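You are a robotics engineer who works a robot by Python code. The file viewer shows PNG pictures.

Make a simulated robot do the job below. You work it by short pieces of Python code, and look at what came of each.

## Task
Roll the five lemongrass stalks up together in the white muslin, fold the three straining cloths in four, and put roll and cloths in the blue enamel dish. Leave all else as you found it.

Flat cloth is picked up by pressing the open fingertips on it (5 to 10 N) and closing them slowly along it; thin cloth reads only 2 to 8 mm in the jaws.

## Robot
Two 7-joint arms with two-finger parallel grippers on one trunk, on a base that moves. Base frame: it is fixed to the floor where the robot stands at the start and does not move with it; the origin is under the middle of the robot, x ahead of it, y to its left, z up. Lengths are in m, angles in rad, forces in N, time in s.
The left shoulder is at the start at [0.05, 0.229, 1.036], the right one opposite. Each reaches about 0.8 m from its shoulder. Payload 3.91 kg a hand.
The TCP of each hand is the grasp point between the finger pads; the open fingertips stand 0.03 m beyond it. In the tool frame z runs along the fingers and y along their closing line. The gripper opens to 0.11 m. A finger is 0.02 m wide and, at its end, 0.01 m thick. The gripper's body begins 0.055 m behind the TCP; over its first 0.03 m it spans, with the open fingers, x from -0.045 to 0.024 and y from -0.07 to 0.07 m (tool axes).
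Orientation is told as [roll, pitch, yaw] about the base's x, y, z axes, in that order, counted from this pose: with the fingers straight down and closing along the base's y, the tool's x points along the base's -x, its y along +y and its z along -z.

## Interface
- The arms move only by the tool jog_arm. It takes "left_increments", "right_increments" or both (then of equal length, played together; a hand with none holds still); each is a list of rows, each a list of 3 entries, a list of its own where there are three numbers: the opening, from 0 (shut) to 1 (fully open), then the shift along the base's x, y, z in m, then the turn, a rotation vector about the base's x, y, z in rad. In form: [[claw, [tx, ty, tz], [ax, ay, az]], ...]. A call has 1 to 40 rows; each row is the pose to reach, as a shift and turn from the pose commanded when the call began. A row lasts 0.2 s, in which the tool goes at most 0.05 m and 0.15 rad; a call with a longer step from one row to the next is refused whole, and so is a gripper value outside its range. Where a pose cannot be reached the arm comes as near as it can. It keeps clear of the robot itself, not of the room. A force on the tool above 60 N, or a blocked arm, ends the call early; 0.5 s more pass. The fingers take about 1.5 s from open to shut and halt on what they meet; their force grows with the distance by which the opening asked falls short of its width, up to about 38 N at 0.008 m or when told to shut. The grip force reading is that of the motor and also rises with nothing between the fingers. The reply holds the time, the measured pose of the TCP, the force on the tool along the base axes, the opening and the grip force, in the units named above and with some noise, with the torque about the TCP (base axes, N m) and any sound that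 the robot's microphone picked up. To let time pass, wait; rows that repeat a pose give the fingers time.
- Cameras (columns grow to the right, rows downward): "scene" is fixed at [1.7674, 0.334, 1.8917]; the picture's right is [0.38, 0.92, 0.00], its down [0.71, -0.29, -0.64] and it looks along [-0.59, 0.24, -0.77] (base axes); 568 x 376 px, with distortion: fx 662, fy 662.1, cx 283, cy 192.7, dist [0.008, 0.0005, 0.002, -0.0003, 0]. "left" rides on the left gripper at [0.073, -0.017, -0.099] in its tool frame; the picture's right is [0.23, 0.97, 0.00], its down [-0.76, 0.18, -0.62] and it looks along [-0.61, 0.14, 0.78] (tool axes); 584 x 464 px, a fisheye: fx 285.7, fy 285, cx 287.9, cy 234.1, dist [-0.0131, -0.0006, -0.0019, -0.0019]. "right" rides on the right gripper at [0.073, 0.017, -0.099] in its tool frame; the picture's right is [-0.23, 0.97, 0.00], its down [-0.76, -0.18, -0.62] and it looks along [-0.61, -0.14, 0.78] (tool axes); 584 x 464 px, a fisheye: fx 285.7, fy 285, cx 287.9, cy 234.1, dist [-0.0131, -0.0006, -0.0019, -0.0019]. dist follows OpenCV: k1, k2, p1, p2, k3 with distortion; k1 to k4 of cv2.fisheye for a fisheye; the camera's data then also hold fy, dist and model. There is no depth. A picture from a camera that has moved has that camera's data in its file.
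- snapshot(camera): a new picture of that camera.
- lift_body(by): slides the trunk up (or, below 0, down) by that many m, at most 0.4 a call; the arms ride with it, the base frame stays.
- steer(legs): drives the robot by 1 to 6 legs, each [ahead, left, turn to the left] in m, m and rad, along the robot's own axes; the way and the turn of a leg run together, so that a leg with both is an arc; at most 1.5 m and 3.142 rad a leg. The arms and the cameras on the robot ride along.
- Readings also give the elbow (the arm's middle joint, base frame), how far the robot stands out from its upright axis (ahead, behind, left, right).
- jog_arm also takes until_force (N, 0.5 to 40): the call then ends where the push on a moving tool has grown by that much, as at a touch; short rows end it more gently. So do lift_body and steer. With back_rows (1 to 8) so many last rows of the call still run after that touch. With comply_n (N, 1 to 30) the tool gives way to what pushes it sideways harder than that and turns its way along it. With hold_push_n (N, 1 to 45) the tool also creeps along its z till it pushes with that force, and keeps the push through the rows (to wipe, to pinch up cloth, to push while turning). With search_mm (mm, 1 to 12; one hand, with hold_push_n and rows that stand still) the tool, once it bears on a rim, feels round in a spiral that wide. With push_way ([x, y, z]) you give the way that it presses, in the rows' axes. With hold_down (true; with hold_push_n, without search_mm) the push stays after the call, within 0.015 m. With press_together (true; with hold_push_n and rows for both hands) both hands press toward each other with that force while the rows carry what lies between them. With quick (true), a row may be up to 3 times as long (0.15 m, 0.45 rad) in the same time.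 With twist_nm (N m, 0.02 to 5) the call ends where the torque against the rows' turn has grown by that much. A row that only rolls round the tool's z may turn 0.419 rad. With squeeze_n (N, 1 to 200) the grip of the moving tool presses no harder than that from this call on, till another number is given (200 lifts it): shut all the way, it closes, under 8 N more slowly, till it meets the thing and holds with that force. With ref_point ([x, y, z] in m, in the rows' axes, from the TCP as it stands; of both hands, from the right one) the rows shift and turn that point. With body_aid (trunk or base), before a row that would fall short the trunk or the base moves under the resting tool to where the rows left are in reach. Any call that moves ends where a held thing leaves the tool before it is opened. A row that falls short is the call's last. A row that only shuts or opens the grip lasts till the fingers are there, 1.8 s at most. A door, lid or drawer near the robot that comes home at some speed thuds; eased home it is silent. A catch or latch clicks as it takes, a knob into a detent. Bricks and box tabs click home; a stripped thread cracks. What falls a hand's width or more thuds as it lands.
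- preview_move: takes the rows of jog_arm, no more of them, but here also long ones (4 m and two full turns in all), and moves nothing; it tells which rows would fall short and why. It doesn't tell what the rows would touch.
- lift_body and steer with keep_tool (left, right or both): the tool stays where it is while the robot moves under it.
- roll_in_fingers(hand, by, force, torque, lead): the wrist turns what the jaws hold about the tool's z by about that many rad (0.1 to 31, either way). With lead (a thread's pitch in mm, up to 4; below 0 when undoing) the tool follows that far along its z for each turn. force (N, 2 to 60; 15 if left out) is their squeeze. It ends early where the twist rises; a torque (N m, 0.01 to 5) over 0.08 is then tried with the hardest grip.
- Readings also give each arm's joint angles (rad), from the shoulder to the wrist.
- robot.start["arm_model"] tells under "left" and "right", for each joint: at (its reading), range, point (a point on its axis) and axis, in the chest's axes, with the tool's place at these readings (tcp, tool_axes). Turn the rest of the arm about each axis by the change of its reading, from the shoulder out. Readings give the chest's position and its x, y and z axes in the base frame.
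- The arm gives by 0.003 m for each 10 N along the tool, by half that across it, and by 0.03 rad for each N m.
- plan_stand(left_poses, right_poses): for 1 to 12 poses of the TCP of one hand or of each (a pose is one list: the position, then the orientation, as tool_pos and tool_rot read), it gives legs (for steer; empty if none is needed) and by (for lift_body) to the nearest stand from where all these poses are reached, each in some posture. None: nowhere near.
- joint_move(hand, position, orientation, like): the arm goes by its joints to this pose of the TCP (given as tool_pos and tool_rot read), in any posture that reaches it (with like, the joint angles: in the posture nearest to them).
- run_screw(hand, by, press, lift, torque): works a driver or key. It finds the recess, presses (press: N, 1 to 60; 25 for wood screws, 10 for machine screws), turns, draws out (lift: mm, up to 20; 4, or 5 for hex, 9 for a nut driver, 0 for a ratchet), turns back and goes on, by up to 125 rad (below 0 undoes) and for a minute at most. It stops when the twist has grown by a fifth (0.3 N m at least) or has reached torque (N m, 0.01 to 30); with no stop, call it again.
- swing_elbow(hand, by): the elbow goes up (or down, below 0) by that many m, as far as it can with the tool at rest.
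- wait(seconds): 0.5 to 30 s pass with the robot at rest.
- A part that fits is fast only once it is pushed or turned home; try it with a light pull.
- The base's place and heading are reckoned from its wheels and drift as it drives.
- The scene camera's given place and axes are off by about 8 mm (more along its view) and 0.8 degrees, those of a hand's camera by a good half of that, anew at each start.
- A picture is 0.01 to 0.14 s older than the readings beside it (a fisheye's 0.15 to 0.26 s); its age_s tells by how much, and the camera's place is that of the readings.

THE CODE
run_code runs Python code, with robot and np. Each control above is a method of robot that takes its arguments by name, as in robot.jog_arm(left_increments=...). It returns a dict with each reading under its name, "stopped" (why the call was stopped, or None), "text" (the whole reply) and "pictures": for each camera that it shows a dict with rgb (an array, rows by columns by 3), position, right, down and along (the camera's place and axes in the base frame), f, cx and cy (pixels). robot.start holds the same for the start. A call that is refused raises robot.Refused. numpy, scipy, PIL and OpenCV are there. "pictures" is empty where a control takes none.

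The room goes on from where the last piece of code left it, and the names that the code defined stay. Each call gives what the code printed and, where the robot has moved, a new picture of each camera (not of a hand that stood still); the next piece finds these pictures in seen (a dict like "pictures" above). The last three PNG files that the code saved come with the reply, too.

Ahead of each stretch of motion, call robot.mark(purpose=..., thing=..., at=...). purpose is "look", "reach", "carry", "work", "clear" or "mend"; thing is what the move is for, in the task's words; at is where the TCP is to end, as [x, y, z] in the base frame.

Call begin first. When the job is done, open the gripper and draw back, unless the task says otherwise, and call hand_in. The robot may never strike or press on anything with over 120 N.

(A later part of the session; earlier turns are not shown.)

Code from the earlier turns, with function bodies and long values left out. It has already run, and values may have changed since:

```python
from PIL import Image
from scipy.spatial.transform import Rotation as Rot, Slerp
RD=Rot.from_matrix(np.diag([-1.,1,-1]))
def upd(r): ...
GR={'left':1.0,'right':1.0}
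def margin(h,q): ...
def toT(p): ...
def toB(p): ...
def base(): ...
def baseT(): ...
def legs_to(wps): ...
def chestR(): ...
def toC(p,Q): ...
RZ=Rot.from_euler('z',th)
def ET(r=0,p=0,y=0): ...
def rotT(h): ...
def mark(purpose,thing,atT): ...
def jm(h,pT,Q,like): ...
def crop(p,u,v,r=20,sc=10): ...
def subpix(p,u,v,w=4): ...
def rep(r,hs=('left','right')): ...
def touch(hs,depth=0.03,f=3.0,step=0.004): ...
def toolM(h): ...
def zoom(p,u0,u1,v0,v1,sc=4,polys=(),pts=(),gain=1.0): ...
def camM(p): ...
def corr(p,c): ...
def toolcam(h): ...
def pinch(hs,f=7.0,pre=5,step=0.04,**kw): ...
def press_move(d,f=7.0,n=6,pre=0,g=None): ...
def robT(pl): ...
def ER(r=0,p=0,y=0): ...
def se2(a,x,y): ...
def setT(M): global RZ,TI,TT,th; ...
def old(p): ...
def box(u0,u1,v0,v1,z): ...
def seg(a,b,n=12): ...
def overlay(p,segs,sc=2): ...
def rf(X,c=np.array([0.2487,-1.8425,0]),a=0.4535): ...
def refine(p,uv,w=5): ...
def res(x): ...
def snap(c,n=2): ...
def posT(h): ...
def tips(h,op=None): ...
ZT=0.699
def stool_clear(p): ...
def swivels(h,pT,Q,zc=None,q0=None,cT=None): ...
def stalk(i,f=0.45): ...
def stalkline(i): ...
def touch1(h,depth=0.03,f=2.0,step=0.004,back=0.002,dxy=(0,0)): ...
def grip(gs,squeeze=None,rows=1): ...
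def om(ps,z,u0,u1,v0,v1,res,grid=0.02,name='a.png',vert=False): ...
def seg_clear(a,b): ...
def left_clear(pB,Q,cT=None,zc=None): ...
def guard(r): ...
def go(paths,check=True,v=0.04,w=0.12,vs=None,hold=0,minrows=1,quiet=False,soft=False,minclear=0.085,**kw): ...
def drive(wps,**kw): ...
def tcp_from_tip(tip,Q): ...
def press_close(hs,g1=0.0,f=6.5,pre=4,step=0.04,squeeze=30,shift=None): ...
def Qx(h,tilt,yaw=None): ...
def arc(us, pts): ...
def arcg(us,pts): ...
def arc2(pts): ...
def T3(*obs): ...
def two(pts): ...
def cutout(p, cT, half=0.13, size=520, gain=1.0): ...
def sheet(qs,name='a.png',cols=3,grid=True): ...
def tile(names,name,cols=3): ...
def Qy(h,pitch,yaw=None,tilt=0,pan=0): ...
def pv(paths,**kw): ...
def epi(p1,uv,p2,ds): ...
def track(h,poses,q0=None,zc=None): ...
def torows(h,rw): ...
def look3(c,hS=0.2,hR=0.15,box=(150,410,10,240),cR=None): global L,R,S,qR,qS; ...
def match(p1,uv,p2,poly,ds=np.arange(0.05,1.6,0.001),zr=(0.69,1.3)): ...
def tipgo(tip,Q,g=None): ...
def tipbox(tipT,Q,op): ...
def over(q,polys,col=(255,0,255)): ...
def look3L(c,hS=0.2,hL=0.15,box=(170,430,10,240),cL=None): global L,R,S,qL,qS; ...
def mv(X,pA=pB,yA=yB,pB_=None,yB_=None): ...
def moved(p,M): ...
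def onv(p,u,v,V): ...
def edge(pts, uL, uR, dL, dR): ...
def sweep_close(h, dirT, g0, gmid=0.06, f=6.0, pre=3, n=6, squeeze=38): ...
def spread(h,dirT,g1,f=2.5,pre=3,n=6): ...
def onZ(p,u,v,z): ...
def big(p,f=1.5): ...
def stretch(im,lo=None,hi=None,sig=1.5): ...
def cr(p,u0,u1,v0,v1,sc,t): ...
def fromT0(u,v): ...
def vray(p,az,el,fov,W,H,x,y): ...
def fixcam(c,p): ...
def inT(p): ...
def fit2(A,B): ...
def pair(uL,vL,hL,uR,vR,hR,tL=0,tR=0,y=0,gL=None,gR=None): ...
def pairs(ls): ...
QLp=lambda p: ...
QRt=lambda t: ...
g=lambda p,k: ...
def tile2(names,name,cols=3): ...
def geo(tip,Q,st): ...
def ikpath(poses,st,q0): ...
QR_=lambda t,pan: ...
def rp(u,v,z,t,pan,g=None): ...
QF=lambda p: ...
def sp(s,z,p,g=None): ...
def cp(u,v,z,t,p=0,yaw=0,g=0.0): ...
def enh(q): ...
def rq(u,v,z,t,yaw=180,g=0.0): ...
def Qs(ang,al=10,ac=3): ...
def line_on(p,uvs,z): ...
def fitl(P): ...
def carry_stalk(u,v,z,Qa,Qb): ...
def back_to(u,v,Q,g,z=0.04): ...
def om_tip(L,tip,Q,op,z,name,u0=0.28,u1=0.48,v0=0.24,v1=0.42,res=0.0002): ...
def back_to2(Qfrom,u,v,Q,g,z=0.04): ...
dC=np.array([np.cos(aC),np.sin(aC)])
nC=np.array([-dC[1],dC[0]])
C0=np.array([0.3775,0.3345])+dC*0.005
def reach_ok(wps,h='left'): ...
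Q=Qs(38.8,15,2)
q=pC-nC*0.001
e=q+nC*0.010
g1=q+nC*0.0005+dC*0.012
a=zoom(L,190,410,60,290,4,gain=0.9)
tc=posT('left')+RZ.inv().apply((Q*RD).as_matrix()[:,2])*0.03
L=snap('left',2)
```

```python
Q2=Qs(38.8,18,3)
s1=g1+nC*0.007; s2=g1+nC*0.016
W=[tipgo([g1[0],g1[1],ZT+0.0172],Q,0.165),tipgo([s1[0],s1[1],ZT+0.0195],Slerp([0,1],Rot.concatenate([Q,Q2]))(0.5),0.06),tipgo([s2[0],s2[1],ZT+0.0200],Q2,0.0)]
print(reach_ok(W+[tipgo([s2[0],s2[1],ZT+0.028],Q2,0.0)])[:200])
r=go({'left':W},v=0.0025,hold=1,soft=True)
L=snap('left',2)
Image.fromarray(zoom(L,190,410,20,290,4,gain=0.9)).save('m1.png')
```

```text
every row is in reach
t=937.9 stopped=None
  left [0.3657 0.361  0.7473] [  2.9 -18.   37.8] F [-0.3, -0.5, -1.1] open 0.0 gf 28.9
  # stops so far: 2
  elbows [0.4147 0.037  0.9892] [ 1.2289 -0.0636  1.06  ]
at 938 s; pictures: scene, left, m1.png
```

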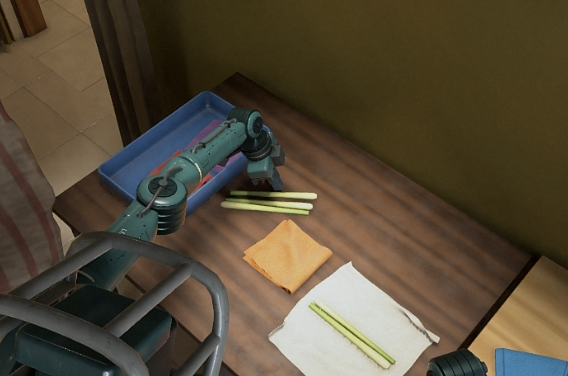

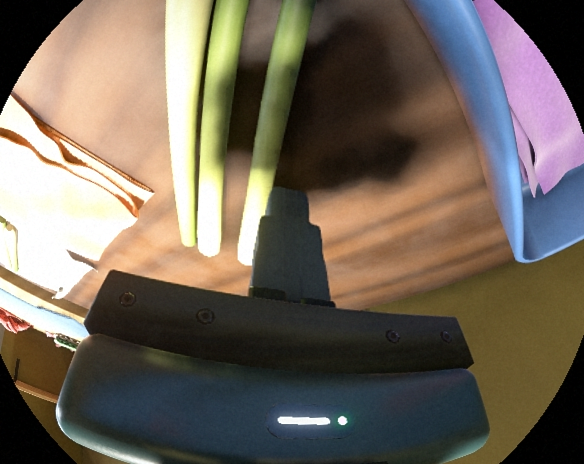

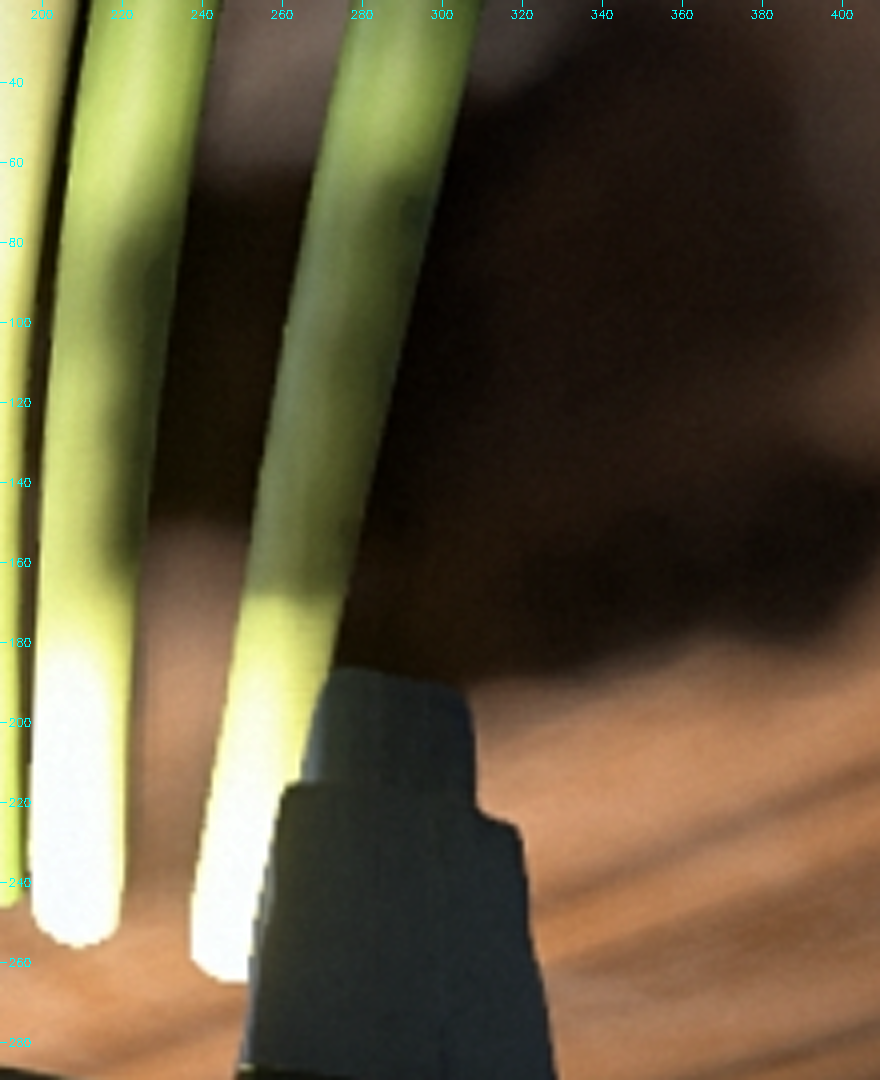

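```python
Q=Q2
z=0.006
a=line_on(L,[(227,140),(223,180),(221,220)],ZT+z); b=line_on(L,[(254,140),(248,180),(241,220)],ZT+z); c=line_on(L,[(283,140),(274,180)],ZT+z)
print([(((x-C0)@dC).round(4),((x-C0)@nC).round(4)) for x in (a,b,c)])
tc=posT('left')+RZ.inv().apply((Q*RD).as_matrix()[:,2])*0.03; print(tc-[0,0,ZT],(tc[:2]-C0)@nC)
cl=((line_on(L,[(289,188)],tc[2]-0.003)-C0)@nC)[0]; print(cl)
gapc=(((a-C0)@nC)[1]+((b-C0)@nC)[1])/2; print('gap centre',gapc)
n_cmd=gapc+0.005+0.0105+((tc[:2]-C0)@nC-cl); print(n_cmd)
g1=C0+dC*0.012+nC*n_cmd
r=go({'left':[tipgo([s2[0],s2[1],ZT+0.027],Q,0.0),tipgo([g1[0],g1[1],ZT+0.027],Q,0.19)]},v=0.008,hold=1)
L=snap('left',2)
Image.fromarray(zoom(L,190,410,60,290,4,gain=0.9)).save('m1.png')
```

```text
[(array([-0.0158,  0.0132,  0.052 ]), array([-0.0062, -0.0068, -0.0069])), (array([-0.0181,  0.0105,  0.049 ]), array([0.007 , 0.0072, 0.0064])), (array([-0.0209,  0.0075]), array([0.0207, 0.0214]))]
[0.372  0.368  0.0198] 0.029541783633221012
0.028537203169440074
gap centre 0.00019306764546333502
0.016697648109244272
t=939.1 stopped=None
  left [0.3734 0.3529 0.7547] [  3.3 -17.7  37.8] F [-0.5, -0.3, -1.1] open 0.0204 gf 0.0
  # stops so far: 2
  elbows [0.3678 0.0168 1.001 ] [ 1.2289 -0.0636  1.06  ]
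at 939 s; pictures: scene, left, m1.png
```

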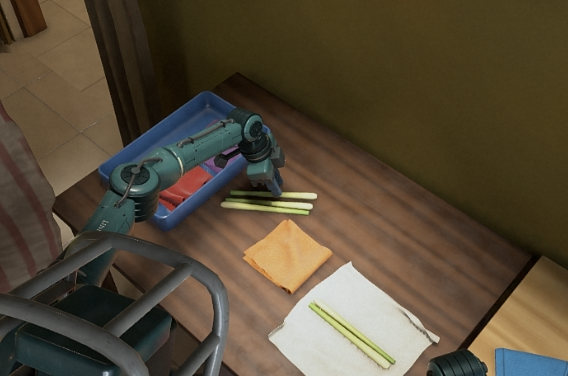

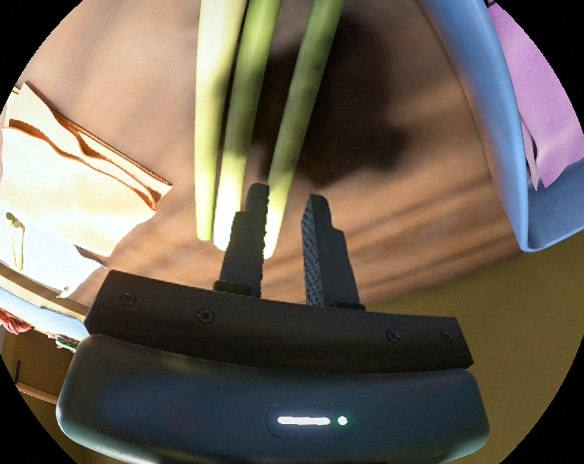

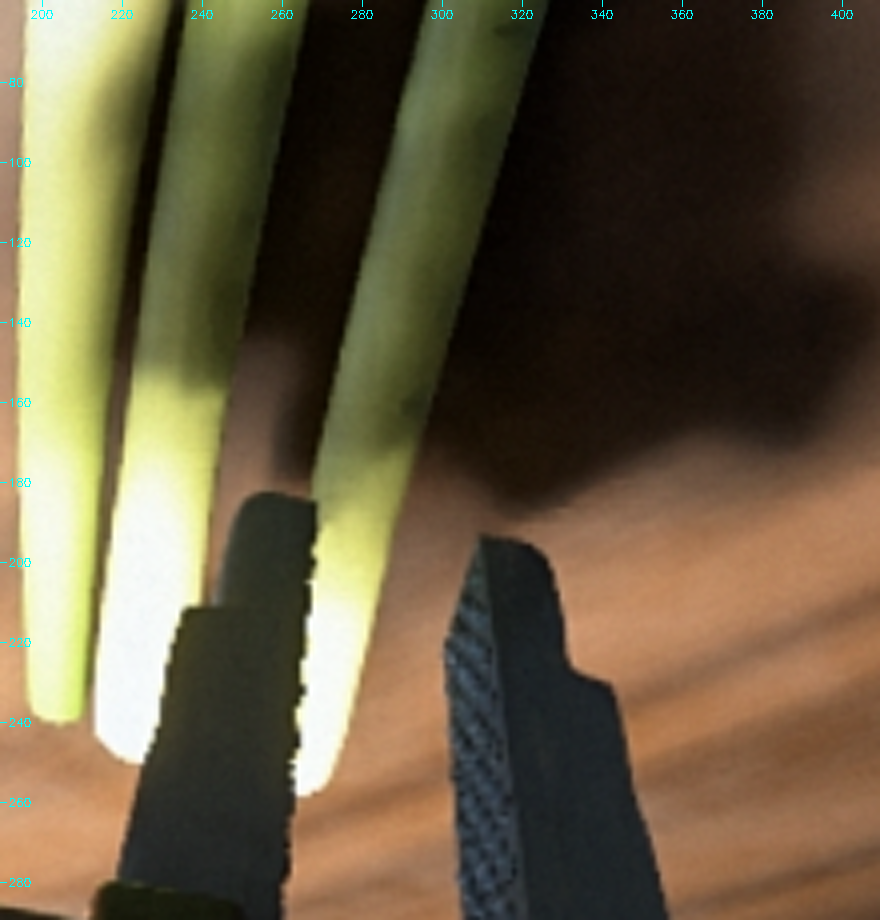

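```python
r=touch1('left',depth=0.019,f=2.5,step=0.0025,back=0.001,dxy=-nC*0.001)
tc=posT('left')+RZ.inv().apply((Q*RD).as_matrix()[:,2])*0.03; print(tc-[0,0,ZT],(tc[:2]-C0)@nC)
assert tc[2]-ZT<0.0135
r=grip({'left':0.0},squeeze=9)
assert r['left_opening']>0.008
mark('carry','lemongrass stalk',(0.745,0.23,0.745))
Qb=Qs(-1.2,18,-12)
r=carry_stalk(0.747,0.2295,0.030,Q,Qb)
L=snap('left',2); S=snap('scene',3)
om([L,S],ZT+0.012,0.60,0.88,0.12,0.30,0.0004,0.02,'m1.png',vert=True)
```

```text
t=941.1 stopped=None
  left [0.374  0.3519 0.7363] [  3.3 -17.7  37.8] F [-0.7, -0.5, -0.5] open 0.0204 gf 0.2
  # stops so far: 2
[0.3802 0.3589 0.0088] 0.017281740824901404
t=941.9 stopped=None
  left [0.3742 0.3519 0.7362] [  3.2 -17.7  37.7] F [-0.3, -0.5, -1.0] open 0.014 gf 6.9
  # stops so far: 2
t=945.3 stopped=None
  left [0.7377 0.2354 0.7564] [-12.3 -17.7   2.7] F [-0.1, -0.4, -1.0] open 0.0137 gf 7.3
  # stops so far: 2
  elbows [0.4826 0.0559 0.999 ] [ 1.2289 -0.0636  1.06  ]
at 945 s; pictures: scene, left, m1.png
```

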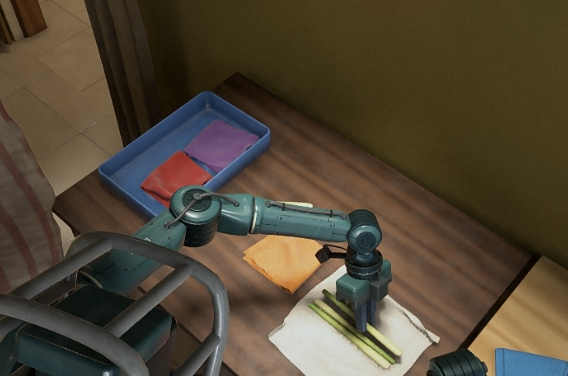

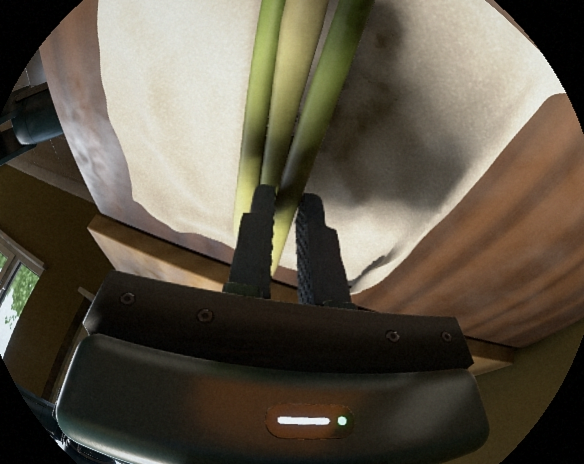

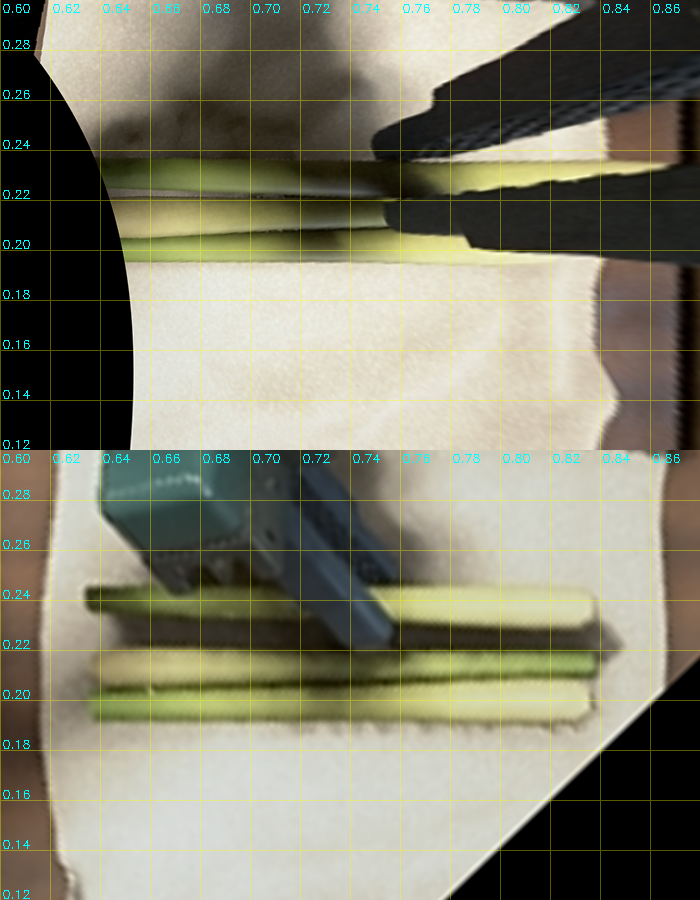

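```python
r=go({'left':[tipgo([0.7415,0.2295,ZT+0.0195],Qb)]},v=0.008)
r=grip({'left':0.17})
L=snap('left',2); S=snap('scene',3)
om([L,S],ZT+0.008,0.60,0.88,0.12,0.30,0.0004,0.02,'m1.png',vert=True)
```

```text
t=946.1 stopped=None
  left [0.7322 0.2361 0.7469] [-12.8 -17.7   2.8] F [-0.1, -0.3, -0.9] open 0.0137 gf 7.1
  # stops so far: 2
  elbows [0.4819 0.055  0.9941] [ 1.2283 -0.0643  1.0598]
t=946.7 stopped=None
  left [0.7321 0.2361 0.7468] [-12.8 -17.7   2.8] F [-0.2, -0.4, -0.7] open 0.0188 gf 0.2
  # stops so far: 2
at 947 s; pictures: scene, left, m1.png
```

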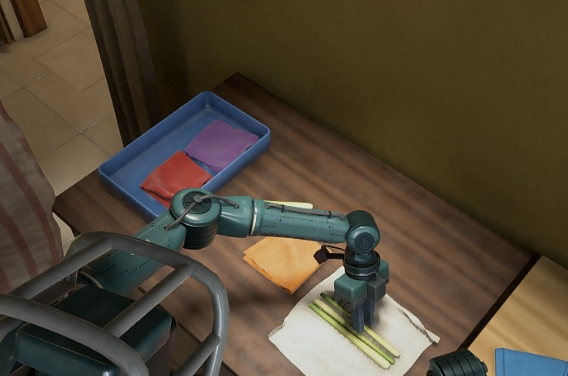

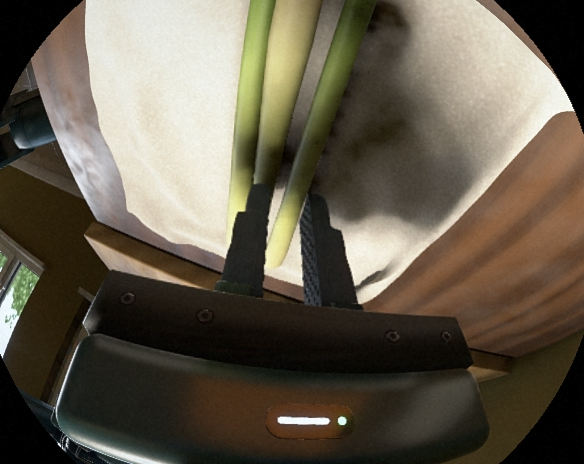

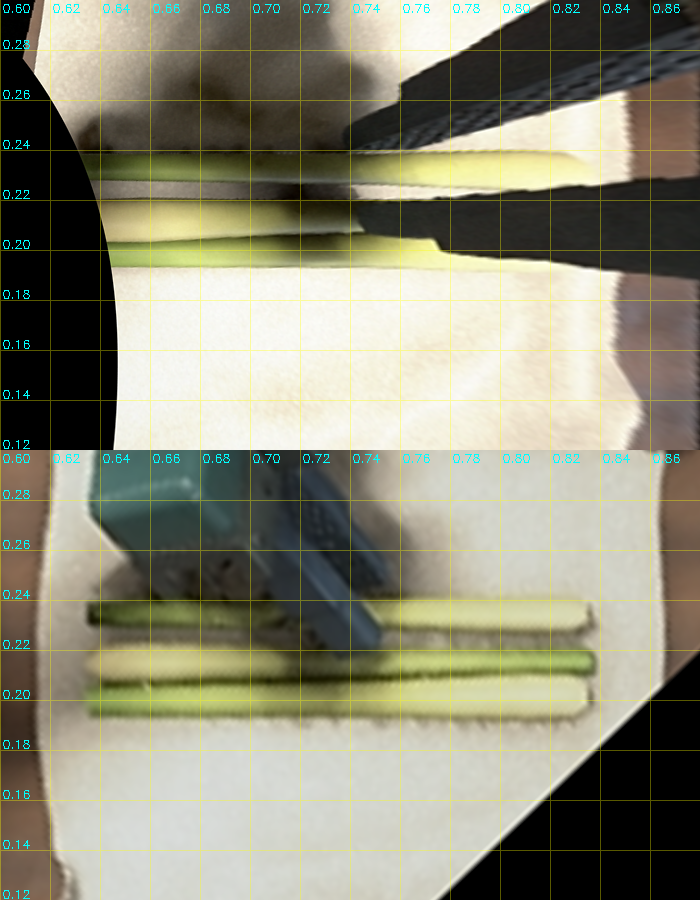

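```python
Q=Qs(38.0,12,0.01)
pAB=C0+nC*(-0.0205)
r=back_to2(Qb,pAB[0],pAB[1],Q,0.0,z=0.032)
L=snap('left',3); S=snap('scene',3)
om_tip(L,[pAB[0],pAB[1],ZT],Q,0.0,0.0065,'m1.png',u0=0.30,u1=0.50,v0=0.23,v1=0.41)
om([S],ZT+0.008,0.60,0.88,0.12,0.30,0.0004,0.02,'m2.png',vert=True)
```

```text
t=949.5 stopped=None
  left [0.3892 0.3178 0.7603] [  0.  -12.1  37.8] F [-0.4, -0.2, -0.9] open 0.0 gf 26.7
  # stops so far: 2
  elbows [0.3395 0.0013 1.0167] [ 1.2289 -0.0637  1.0599]
at 950 s; pictures: scene, left, m1.png, m2.png
```

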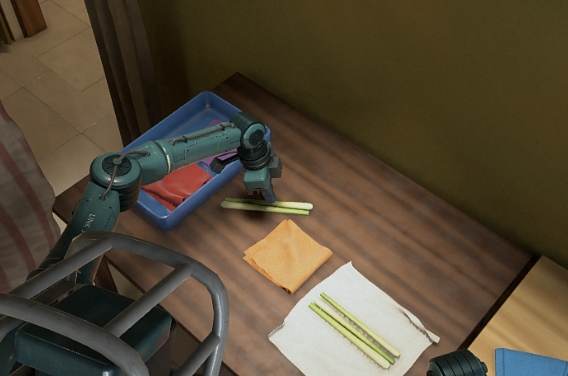

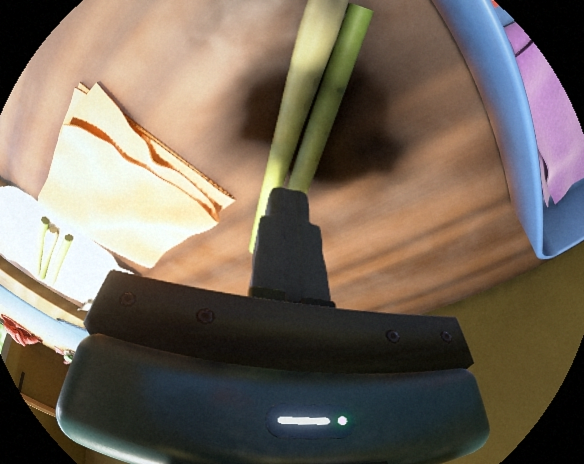

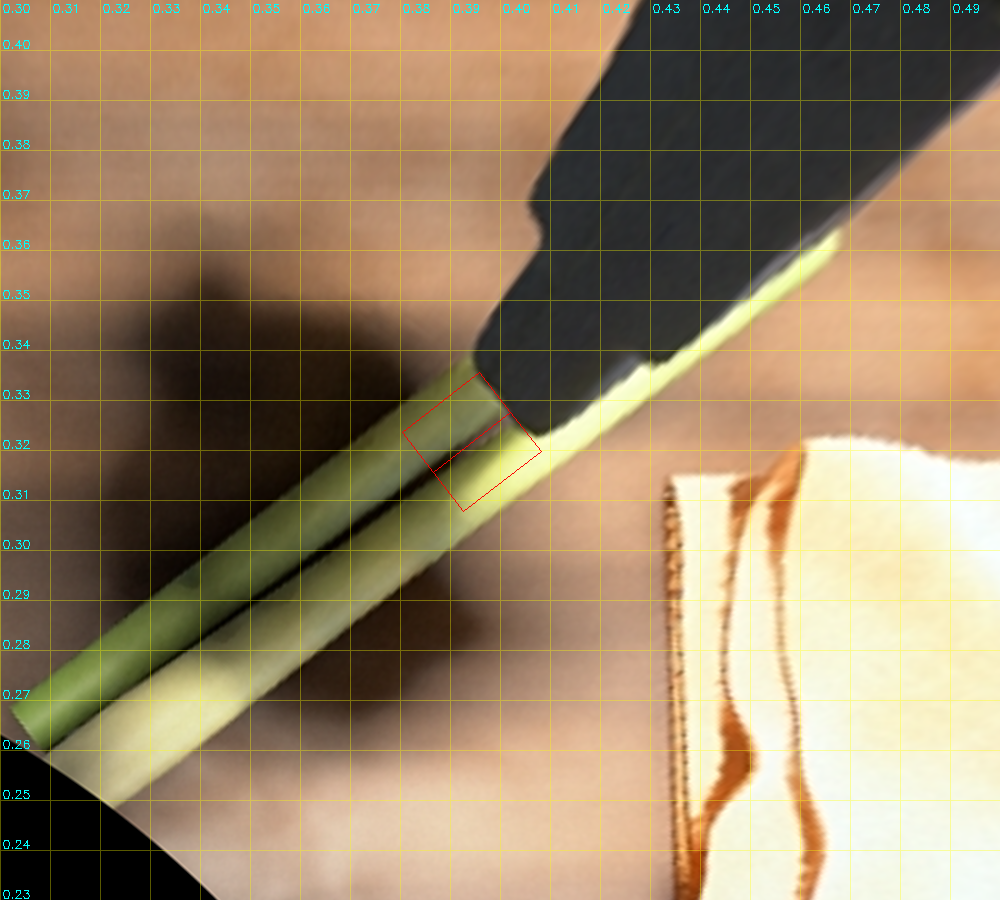

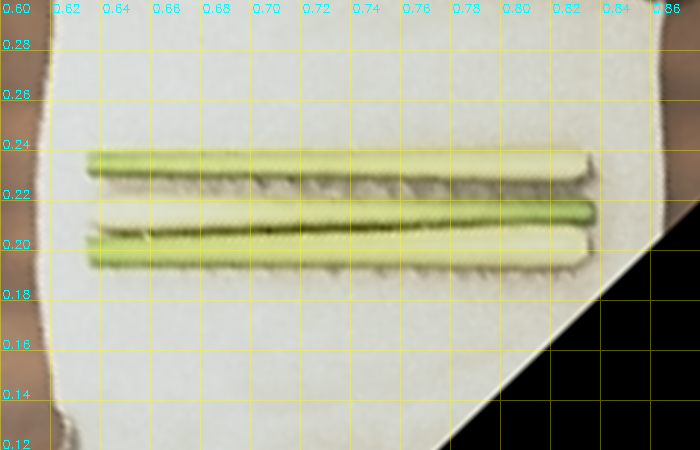

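```python
q=pAB+nC*0.001
r=go({'left':[tipgo([q[0],q[1],ZT+0.022],Q,0.0)]},v=0.012,quiet=True)
rows=[[0.0,[0,0,-0.002],[0,0,0]]]*3+[[0.29*(i+1)/8,[0,0,-0.002],[0,0,0]] for i in range(8)]
r=upd(robot.jog_arm(left_increments=rows,hold_push_n=4.0)); GR['left']=0.29; rep(r,['left'])
L=snap('left',2)
Image.fromarray(zoom(L,190,410,20,290,4,gain=0.9)).save('m1.png')
```

```text
t=952.8 stopped=None
  left [0.3898 0.3195 0.7464] [ -0.  -12.1  38. ] F [0.3, 0.6, 3.1] open 0.0322 gf 0.0
  # stops so far: 2
at 953 s; pictures: scene, left, m1.png
```

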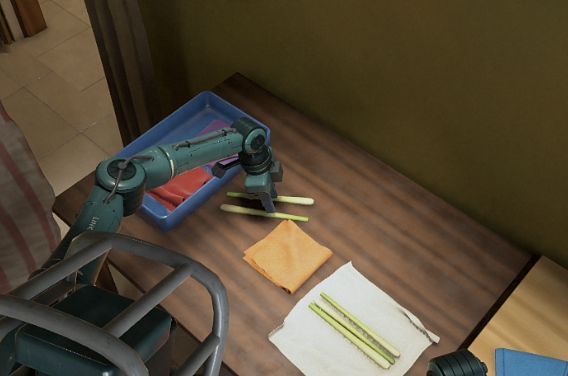

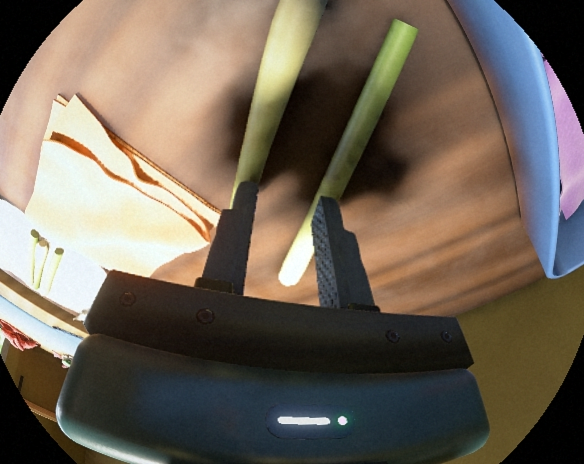

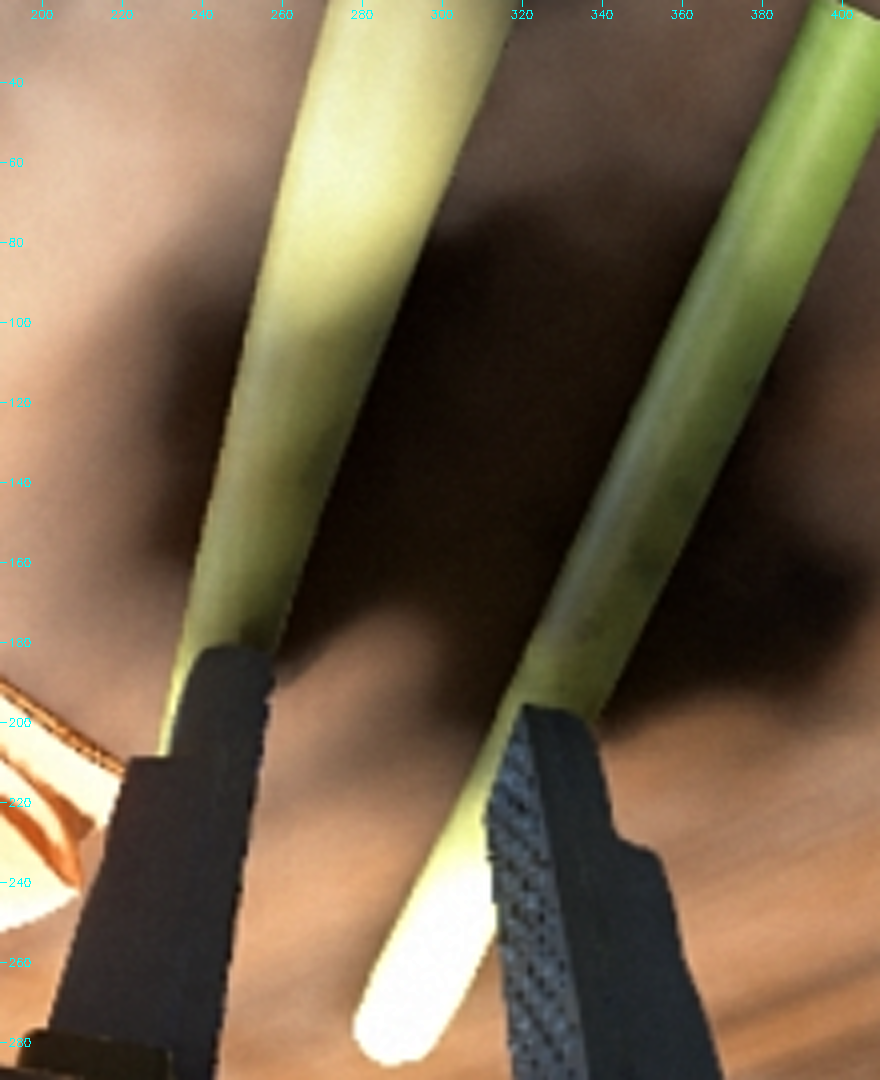

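```python
PB=line_on(L,[(403,24),(380,80),(352,140),(331,195),(289,278)],ZT+0.0055); cB,aB=fitl(PB); print(PB,cB,aB)
PA=line_on(L,[(292,25),(278,80),(258,140),(249,178)],ZT+0.0055); cA,aA=fitl(PA); print(PA,cA,aA)
dB=np.array([np.cos(np.radians(aB)),np.sin(np.radians(aB))]); nB=np.array([-dB[1],dB[0]])
endB=line_on(L,[(405,22)],ZT+0.009)[0]; print(endB)
gB=cB+dB*((endB-cB)@dB+0.110)+nB*0.001; print(gB)
Qn=Qs(aB,14,1)
mark('reach','lemongrass stalk',(gB[0],gB[1],0.738))
r=go({'left':[tipgo([q[0],q[1],ZT+0.029],Q,0.29),tipgo([gB[0],gB[1],ZT+0.029],Qn,0.26),tipgo([gB[0],gB[1],ZT+0.023],Qn,0.26)]},v=0.011)
Q=Qn
L=snap('left',2)
Image.fromarray(zoom(L,190,410,20,290,4,gain=0.9)).save('m1.png')
```

```text
[[0.2968 0.279 ]
 [0.3198 0.2966]
 [0.3478 0.3167]
 [0.3771 0.3414]
 [0.4545 0.3973]] [0.3592 0.3262] 36.9472268153348
[[0.3354 0.2545]
 [0.3563 0.2705]
 [0.3849 0.2884]
 [0.4058 0.3032]] [0.3706 0.2792] 34.31874015404867
[0.2963 0.2777]
[0.383  0.3454]
t=954.4 stopped=None
  left [0.3773 0.3401 0.7479] [  0.7 -13.9  37. ] F [-0.2, -0.5, -1.2] open 0.0291 gf 0.0
  # stops so far: 2
  elbows [0.3718 0.0187 0.9997] [ 1.2289 -0.0637  1.0599]
at 954 s; pictures: scene, left, m1.png
```

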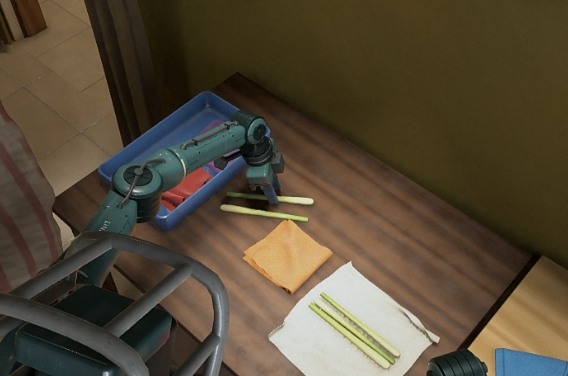

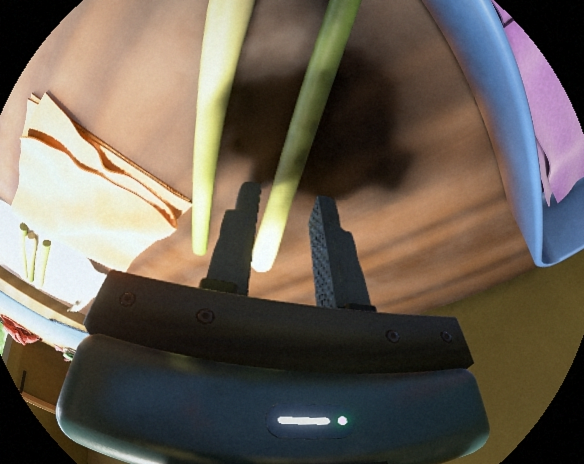

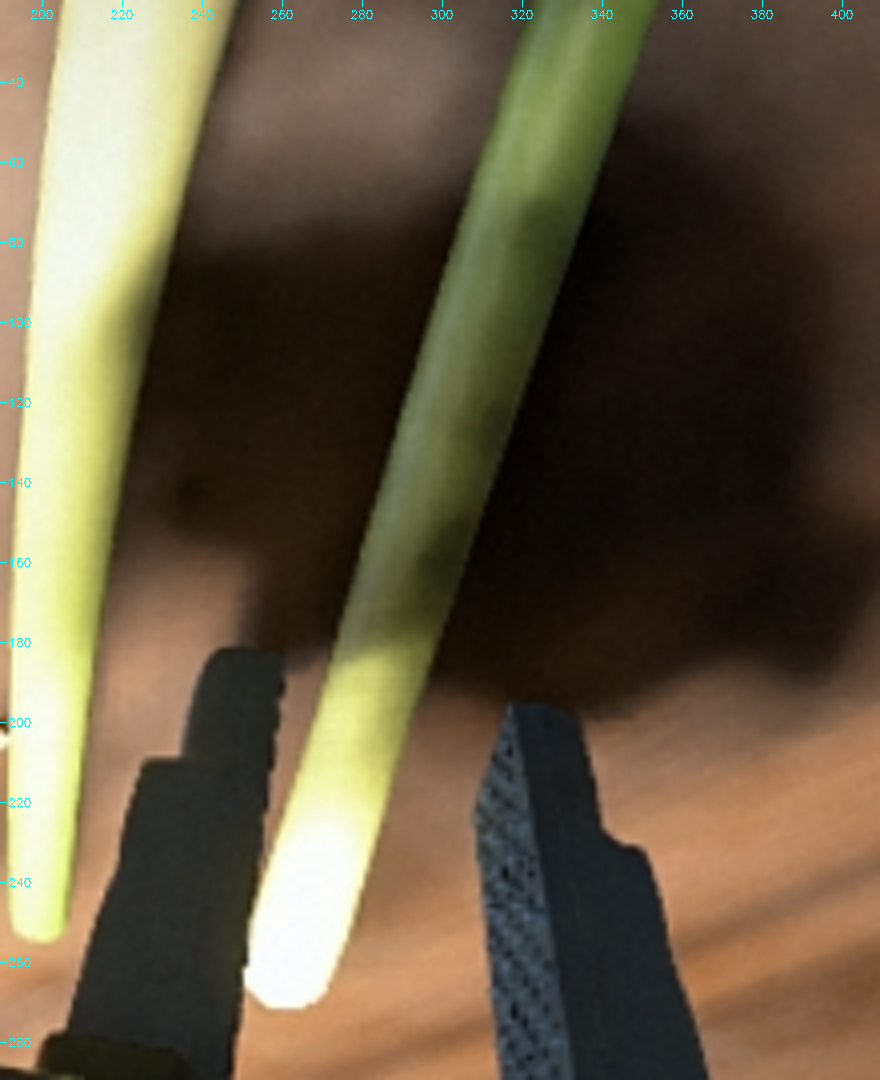

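```python
r=go({'left':[tipgo([gB[0]-nB[0]*0.001,gB[1]-nB[1]*0.001,ZT+0.0085],Q,0.22)]},v=0.006)
r=grip({'left':0.0},squeeze=9)
assert r['left_opening']>0.008
mark('carry','lemongrass stalk',(0.742,0.226,0.748))
Qb=Qs(0,14,1)
r=carry_stalk(0.745,0.2255,0.030,Q,Qb)
L=snap('left',2); S=snap('scene',3)
om([L,S],ZT+0.012,0.60,0.88,0.12,0.30,0.0004,0.02,'m1.png',vert=True)
```

```text
t=955.4 stopped=None
  left [0.3785 0.3397 0.7376] [  1.3 -13.8  36.8] F [-0.3, -0.1, -1.1] open 0.0232 gf 0.0
  # stops so far: 2
  elbows [0.3731 0.0189 0.9939] [ 1.2289 -0.0637  1.0599]
t=956.4 stopped=None
  left [0.3787 0.3399 0.7378] [  1.3 -13.8  36.8] F [-0.2, -0.2, -0.9] open 0.014 gf 7.6
  # stops so far: 2
t=959.6 stopped=None
  left [0.7377 0.2249 0.7575] [  1.2 -14.1  -0.1] F [-0.1, -0.5, -1.3] open 0.0137 gf 7.2
  # stops so far: 2
  elbows [0.4534 0.0536 1.0162] [ 1.2288 -0.0636  1.059 ]
at 960 s; pictures: scene, left, m1.png
```

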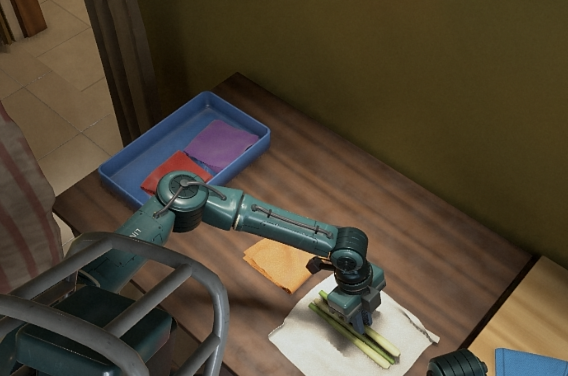

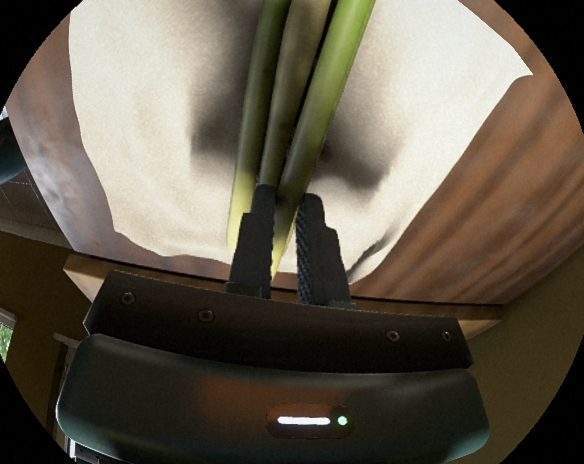

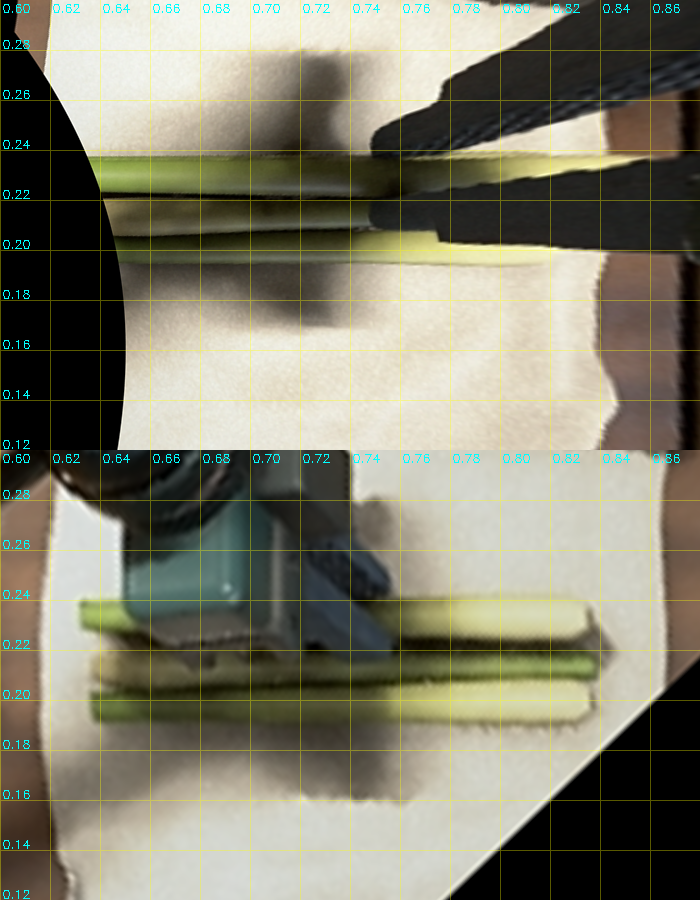

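```python
r=go({'left':[tipgo([0.741,0.2245,ZT+0.021],Qb)]},v=0.008)
r=grip({'left':0.17})
dA=np.array([np.cos(np.radians(aA)),np.sin(np.radians(aA))]); nA=np.array([-dA[1],dA[0]])
gA=cA+dA*0.021+nA*0.001
Q=Qs(aA,10,1)
L=snap('left',2); om([L],ZT+0.01,0.60,0.88,0.12,0.30,0.0004,0.02,'m3.png',vert=True)
r=back_to2(Qb,gA[0],gA[1],Q,0.26,z=0.03)
L=snap('left',3); S=snap('scene',3)
om_tip(L,[gA[0],gA[1],ZT],Q,0.0286,0.0055,'m1.png',u0=0.30,u1=0.50,v0=0.21,v1=0.39)
om([S],ZT+0.01,0.60,0.88,0.12,0.30,0.0004,0.02,'m2.png',vert=True)
```

```text
t=960.6 stopped=None
  left [0.7335 0.2241 0.7491] [  0.9 -13.8  -0.5] F [-0.1, -0.4, -0.9] open 0.0137 gf 7.8
  # stops so far: 2
  elbows [0.4526 0.0519 1.012 ] [ 1.2283 -0.0643  1.059 ]
t=961.3 stopped=None
  left [0.7336 0.2242 0.7494] [  0.9 -13.8  -0.7] F [-0.2, -0.2, -0.8] open 0.0188 gf 0.0
  # stops so far: 2
t=964.2 stopped=None
  left [0.3832 0.288  0.7586] [  0.8 -10.3  34.5] F [-0.2, 0.1, -0.6] open 0.0269 gf 0.1
  # stops so far: 2
  elbows [ 0.3114 -0.0204  1.023 ] [ 1.2283 -0.0643  1.059 ]
at 964 s; pictures: scene, left, m3.png, m1.png, m2.png
```

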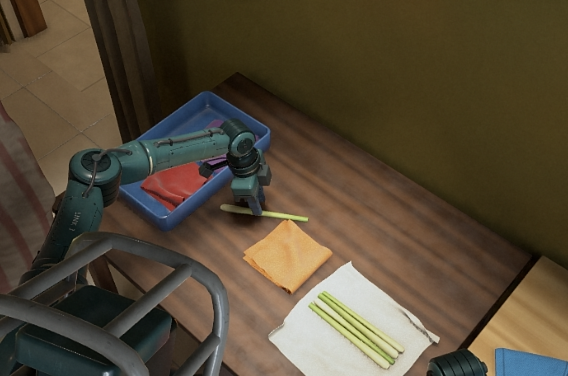

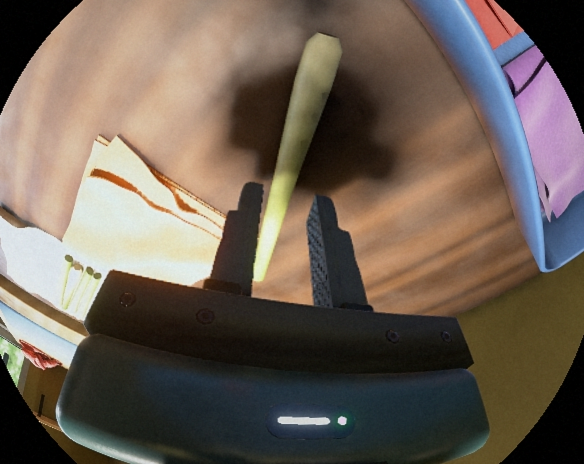

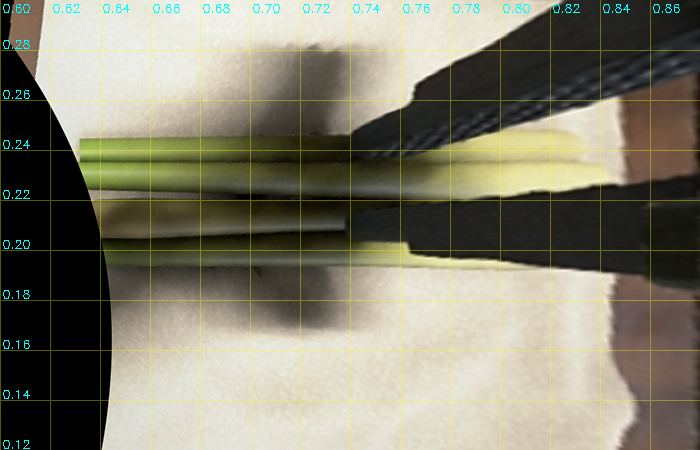

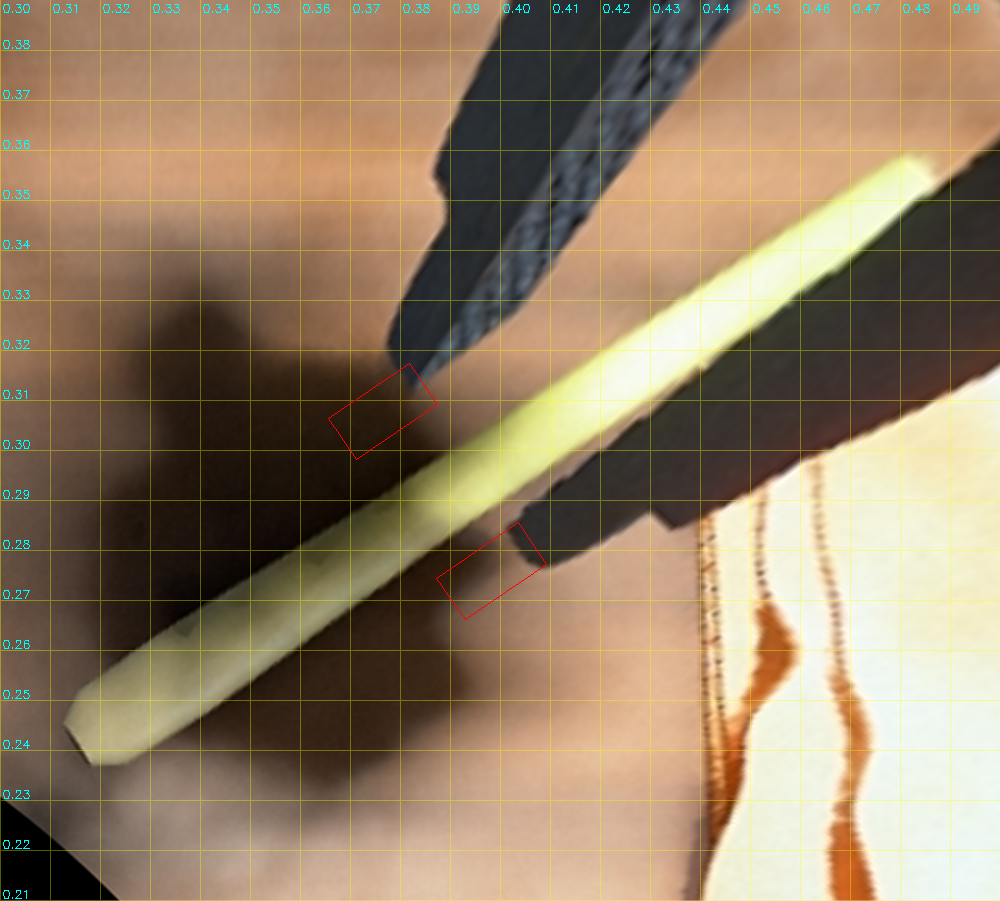

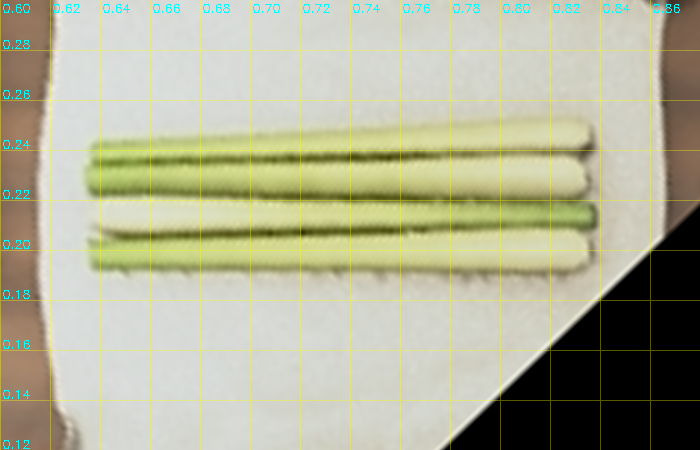

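```python
r=go({'left':[tipgo([gA[0],gA[1]-0.001,ZT+0.0078],Q,0.22)]},v=0.008)
r=grip({'left':0.0},squeeze=9)
assert r['left_opening']>0.008
mark('carry','lemongrass stalk',(0.72,0.221,0.748))
Qb=Qs(0.3,10,1)
r=carry_stalk(0.724,0.2205,0.030,Q,Qb)
L=snap('left',2); S=snap('scene',3)
om([L,S],ZT+0.012,0.60,0.88,0.12,0.30,0.0004,0.02,'m1.png',vert=True)
```

```text
t=965.3 stopped=None
  left [0.3836 0.2877 0.7359] [ 1.3 -9.7 33.8] F [-0.4, -0.3, -0.8] open 0.0238 gf 0.1
  # stops so far: 2
  elbows [ 0.3169 -0.018   1.0119] [ 1.2283 -0.0643  1.059 ]
t=966.5 stopped=None
  left [0.3836 0.2878 0.736 ] [ 1.3 -9.7 33.8] F [-0.4, -0.2, -0.8] open 0.014 gf 5.9
  # stops so far: 2
t=969.8 stopped=None
  left [0.7188 0.2199 0.7583] [  1.1 -10.4   0.5] F [-0.3, -0.5, -1.2] open 0.014 gf 5.9
  # stops so far: 2
  elbows [0.4444 0.0512 1.0229] [ 1.2289 -0.0634  1.061 ]
at 970 s; pictures: scene, left, m1.png
```

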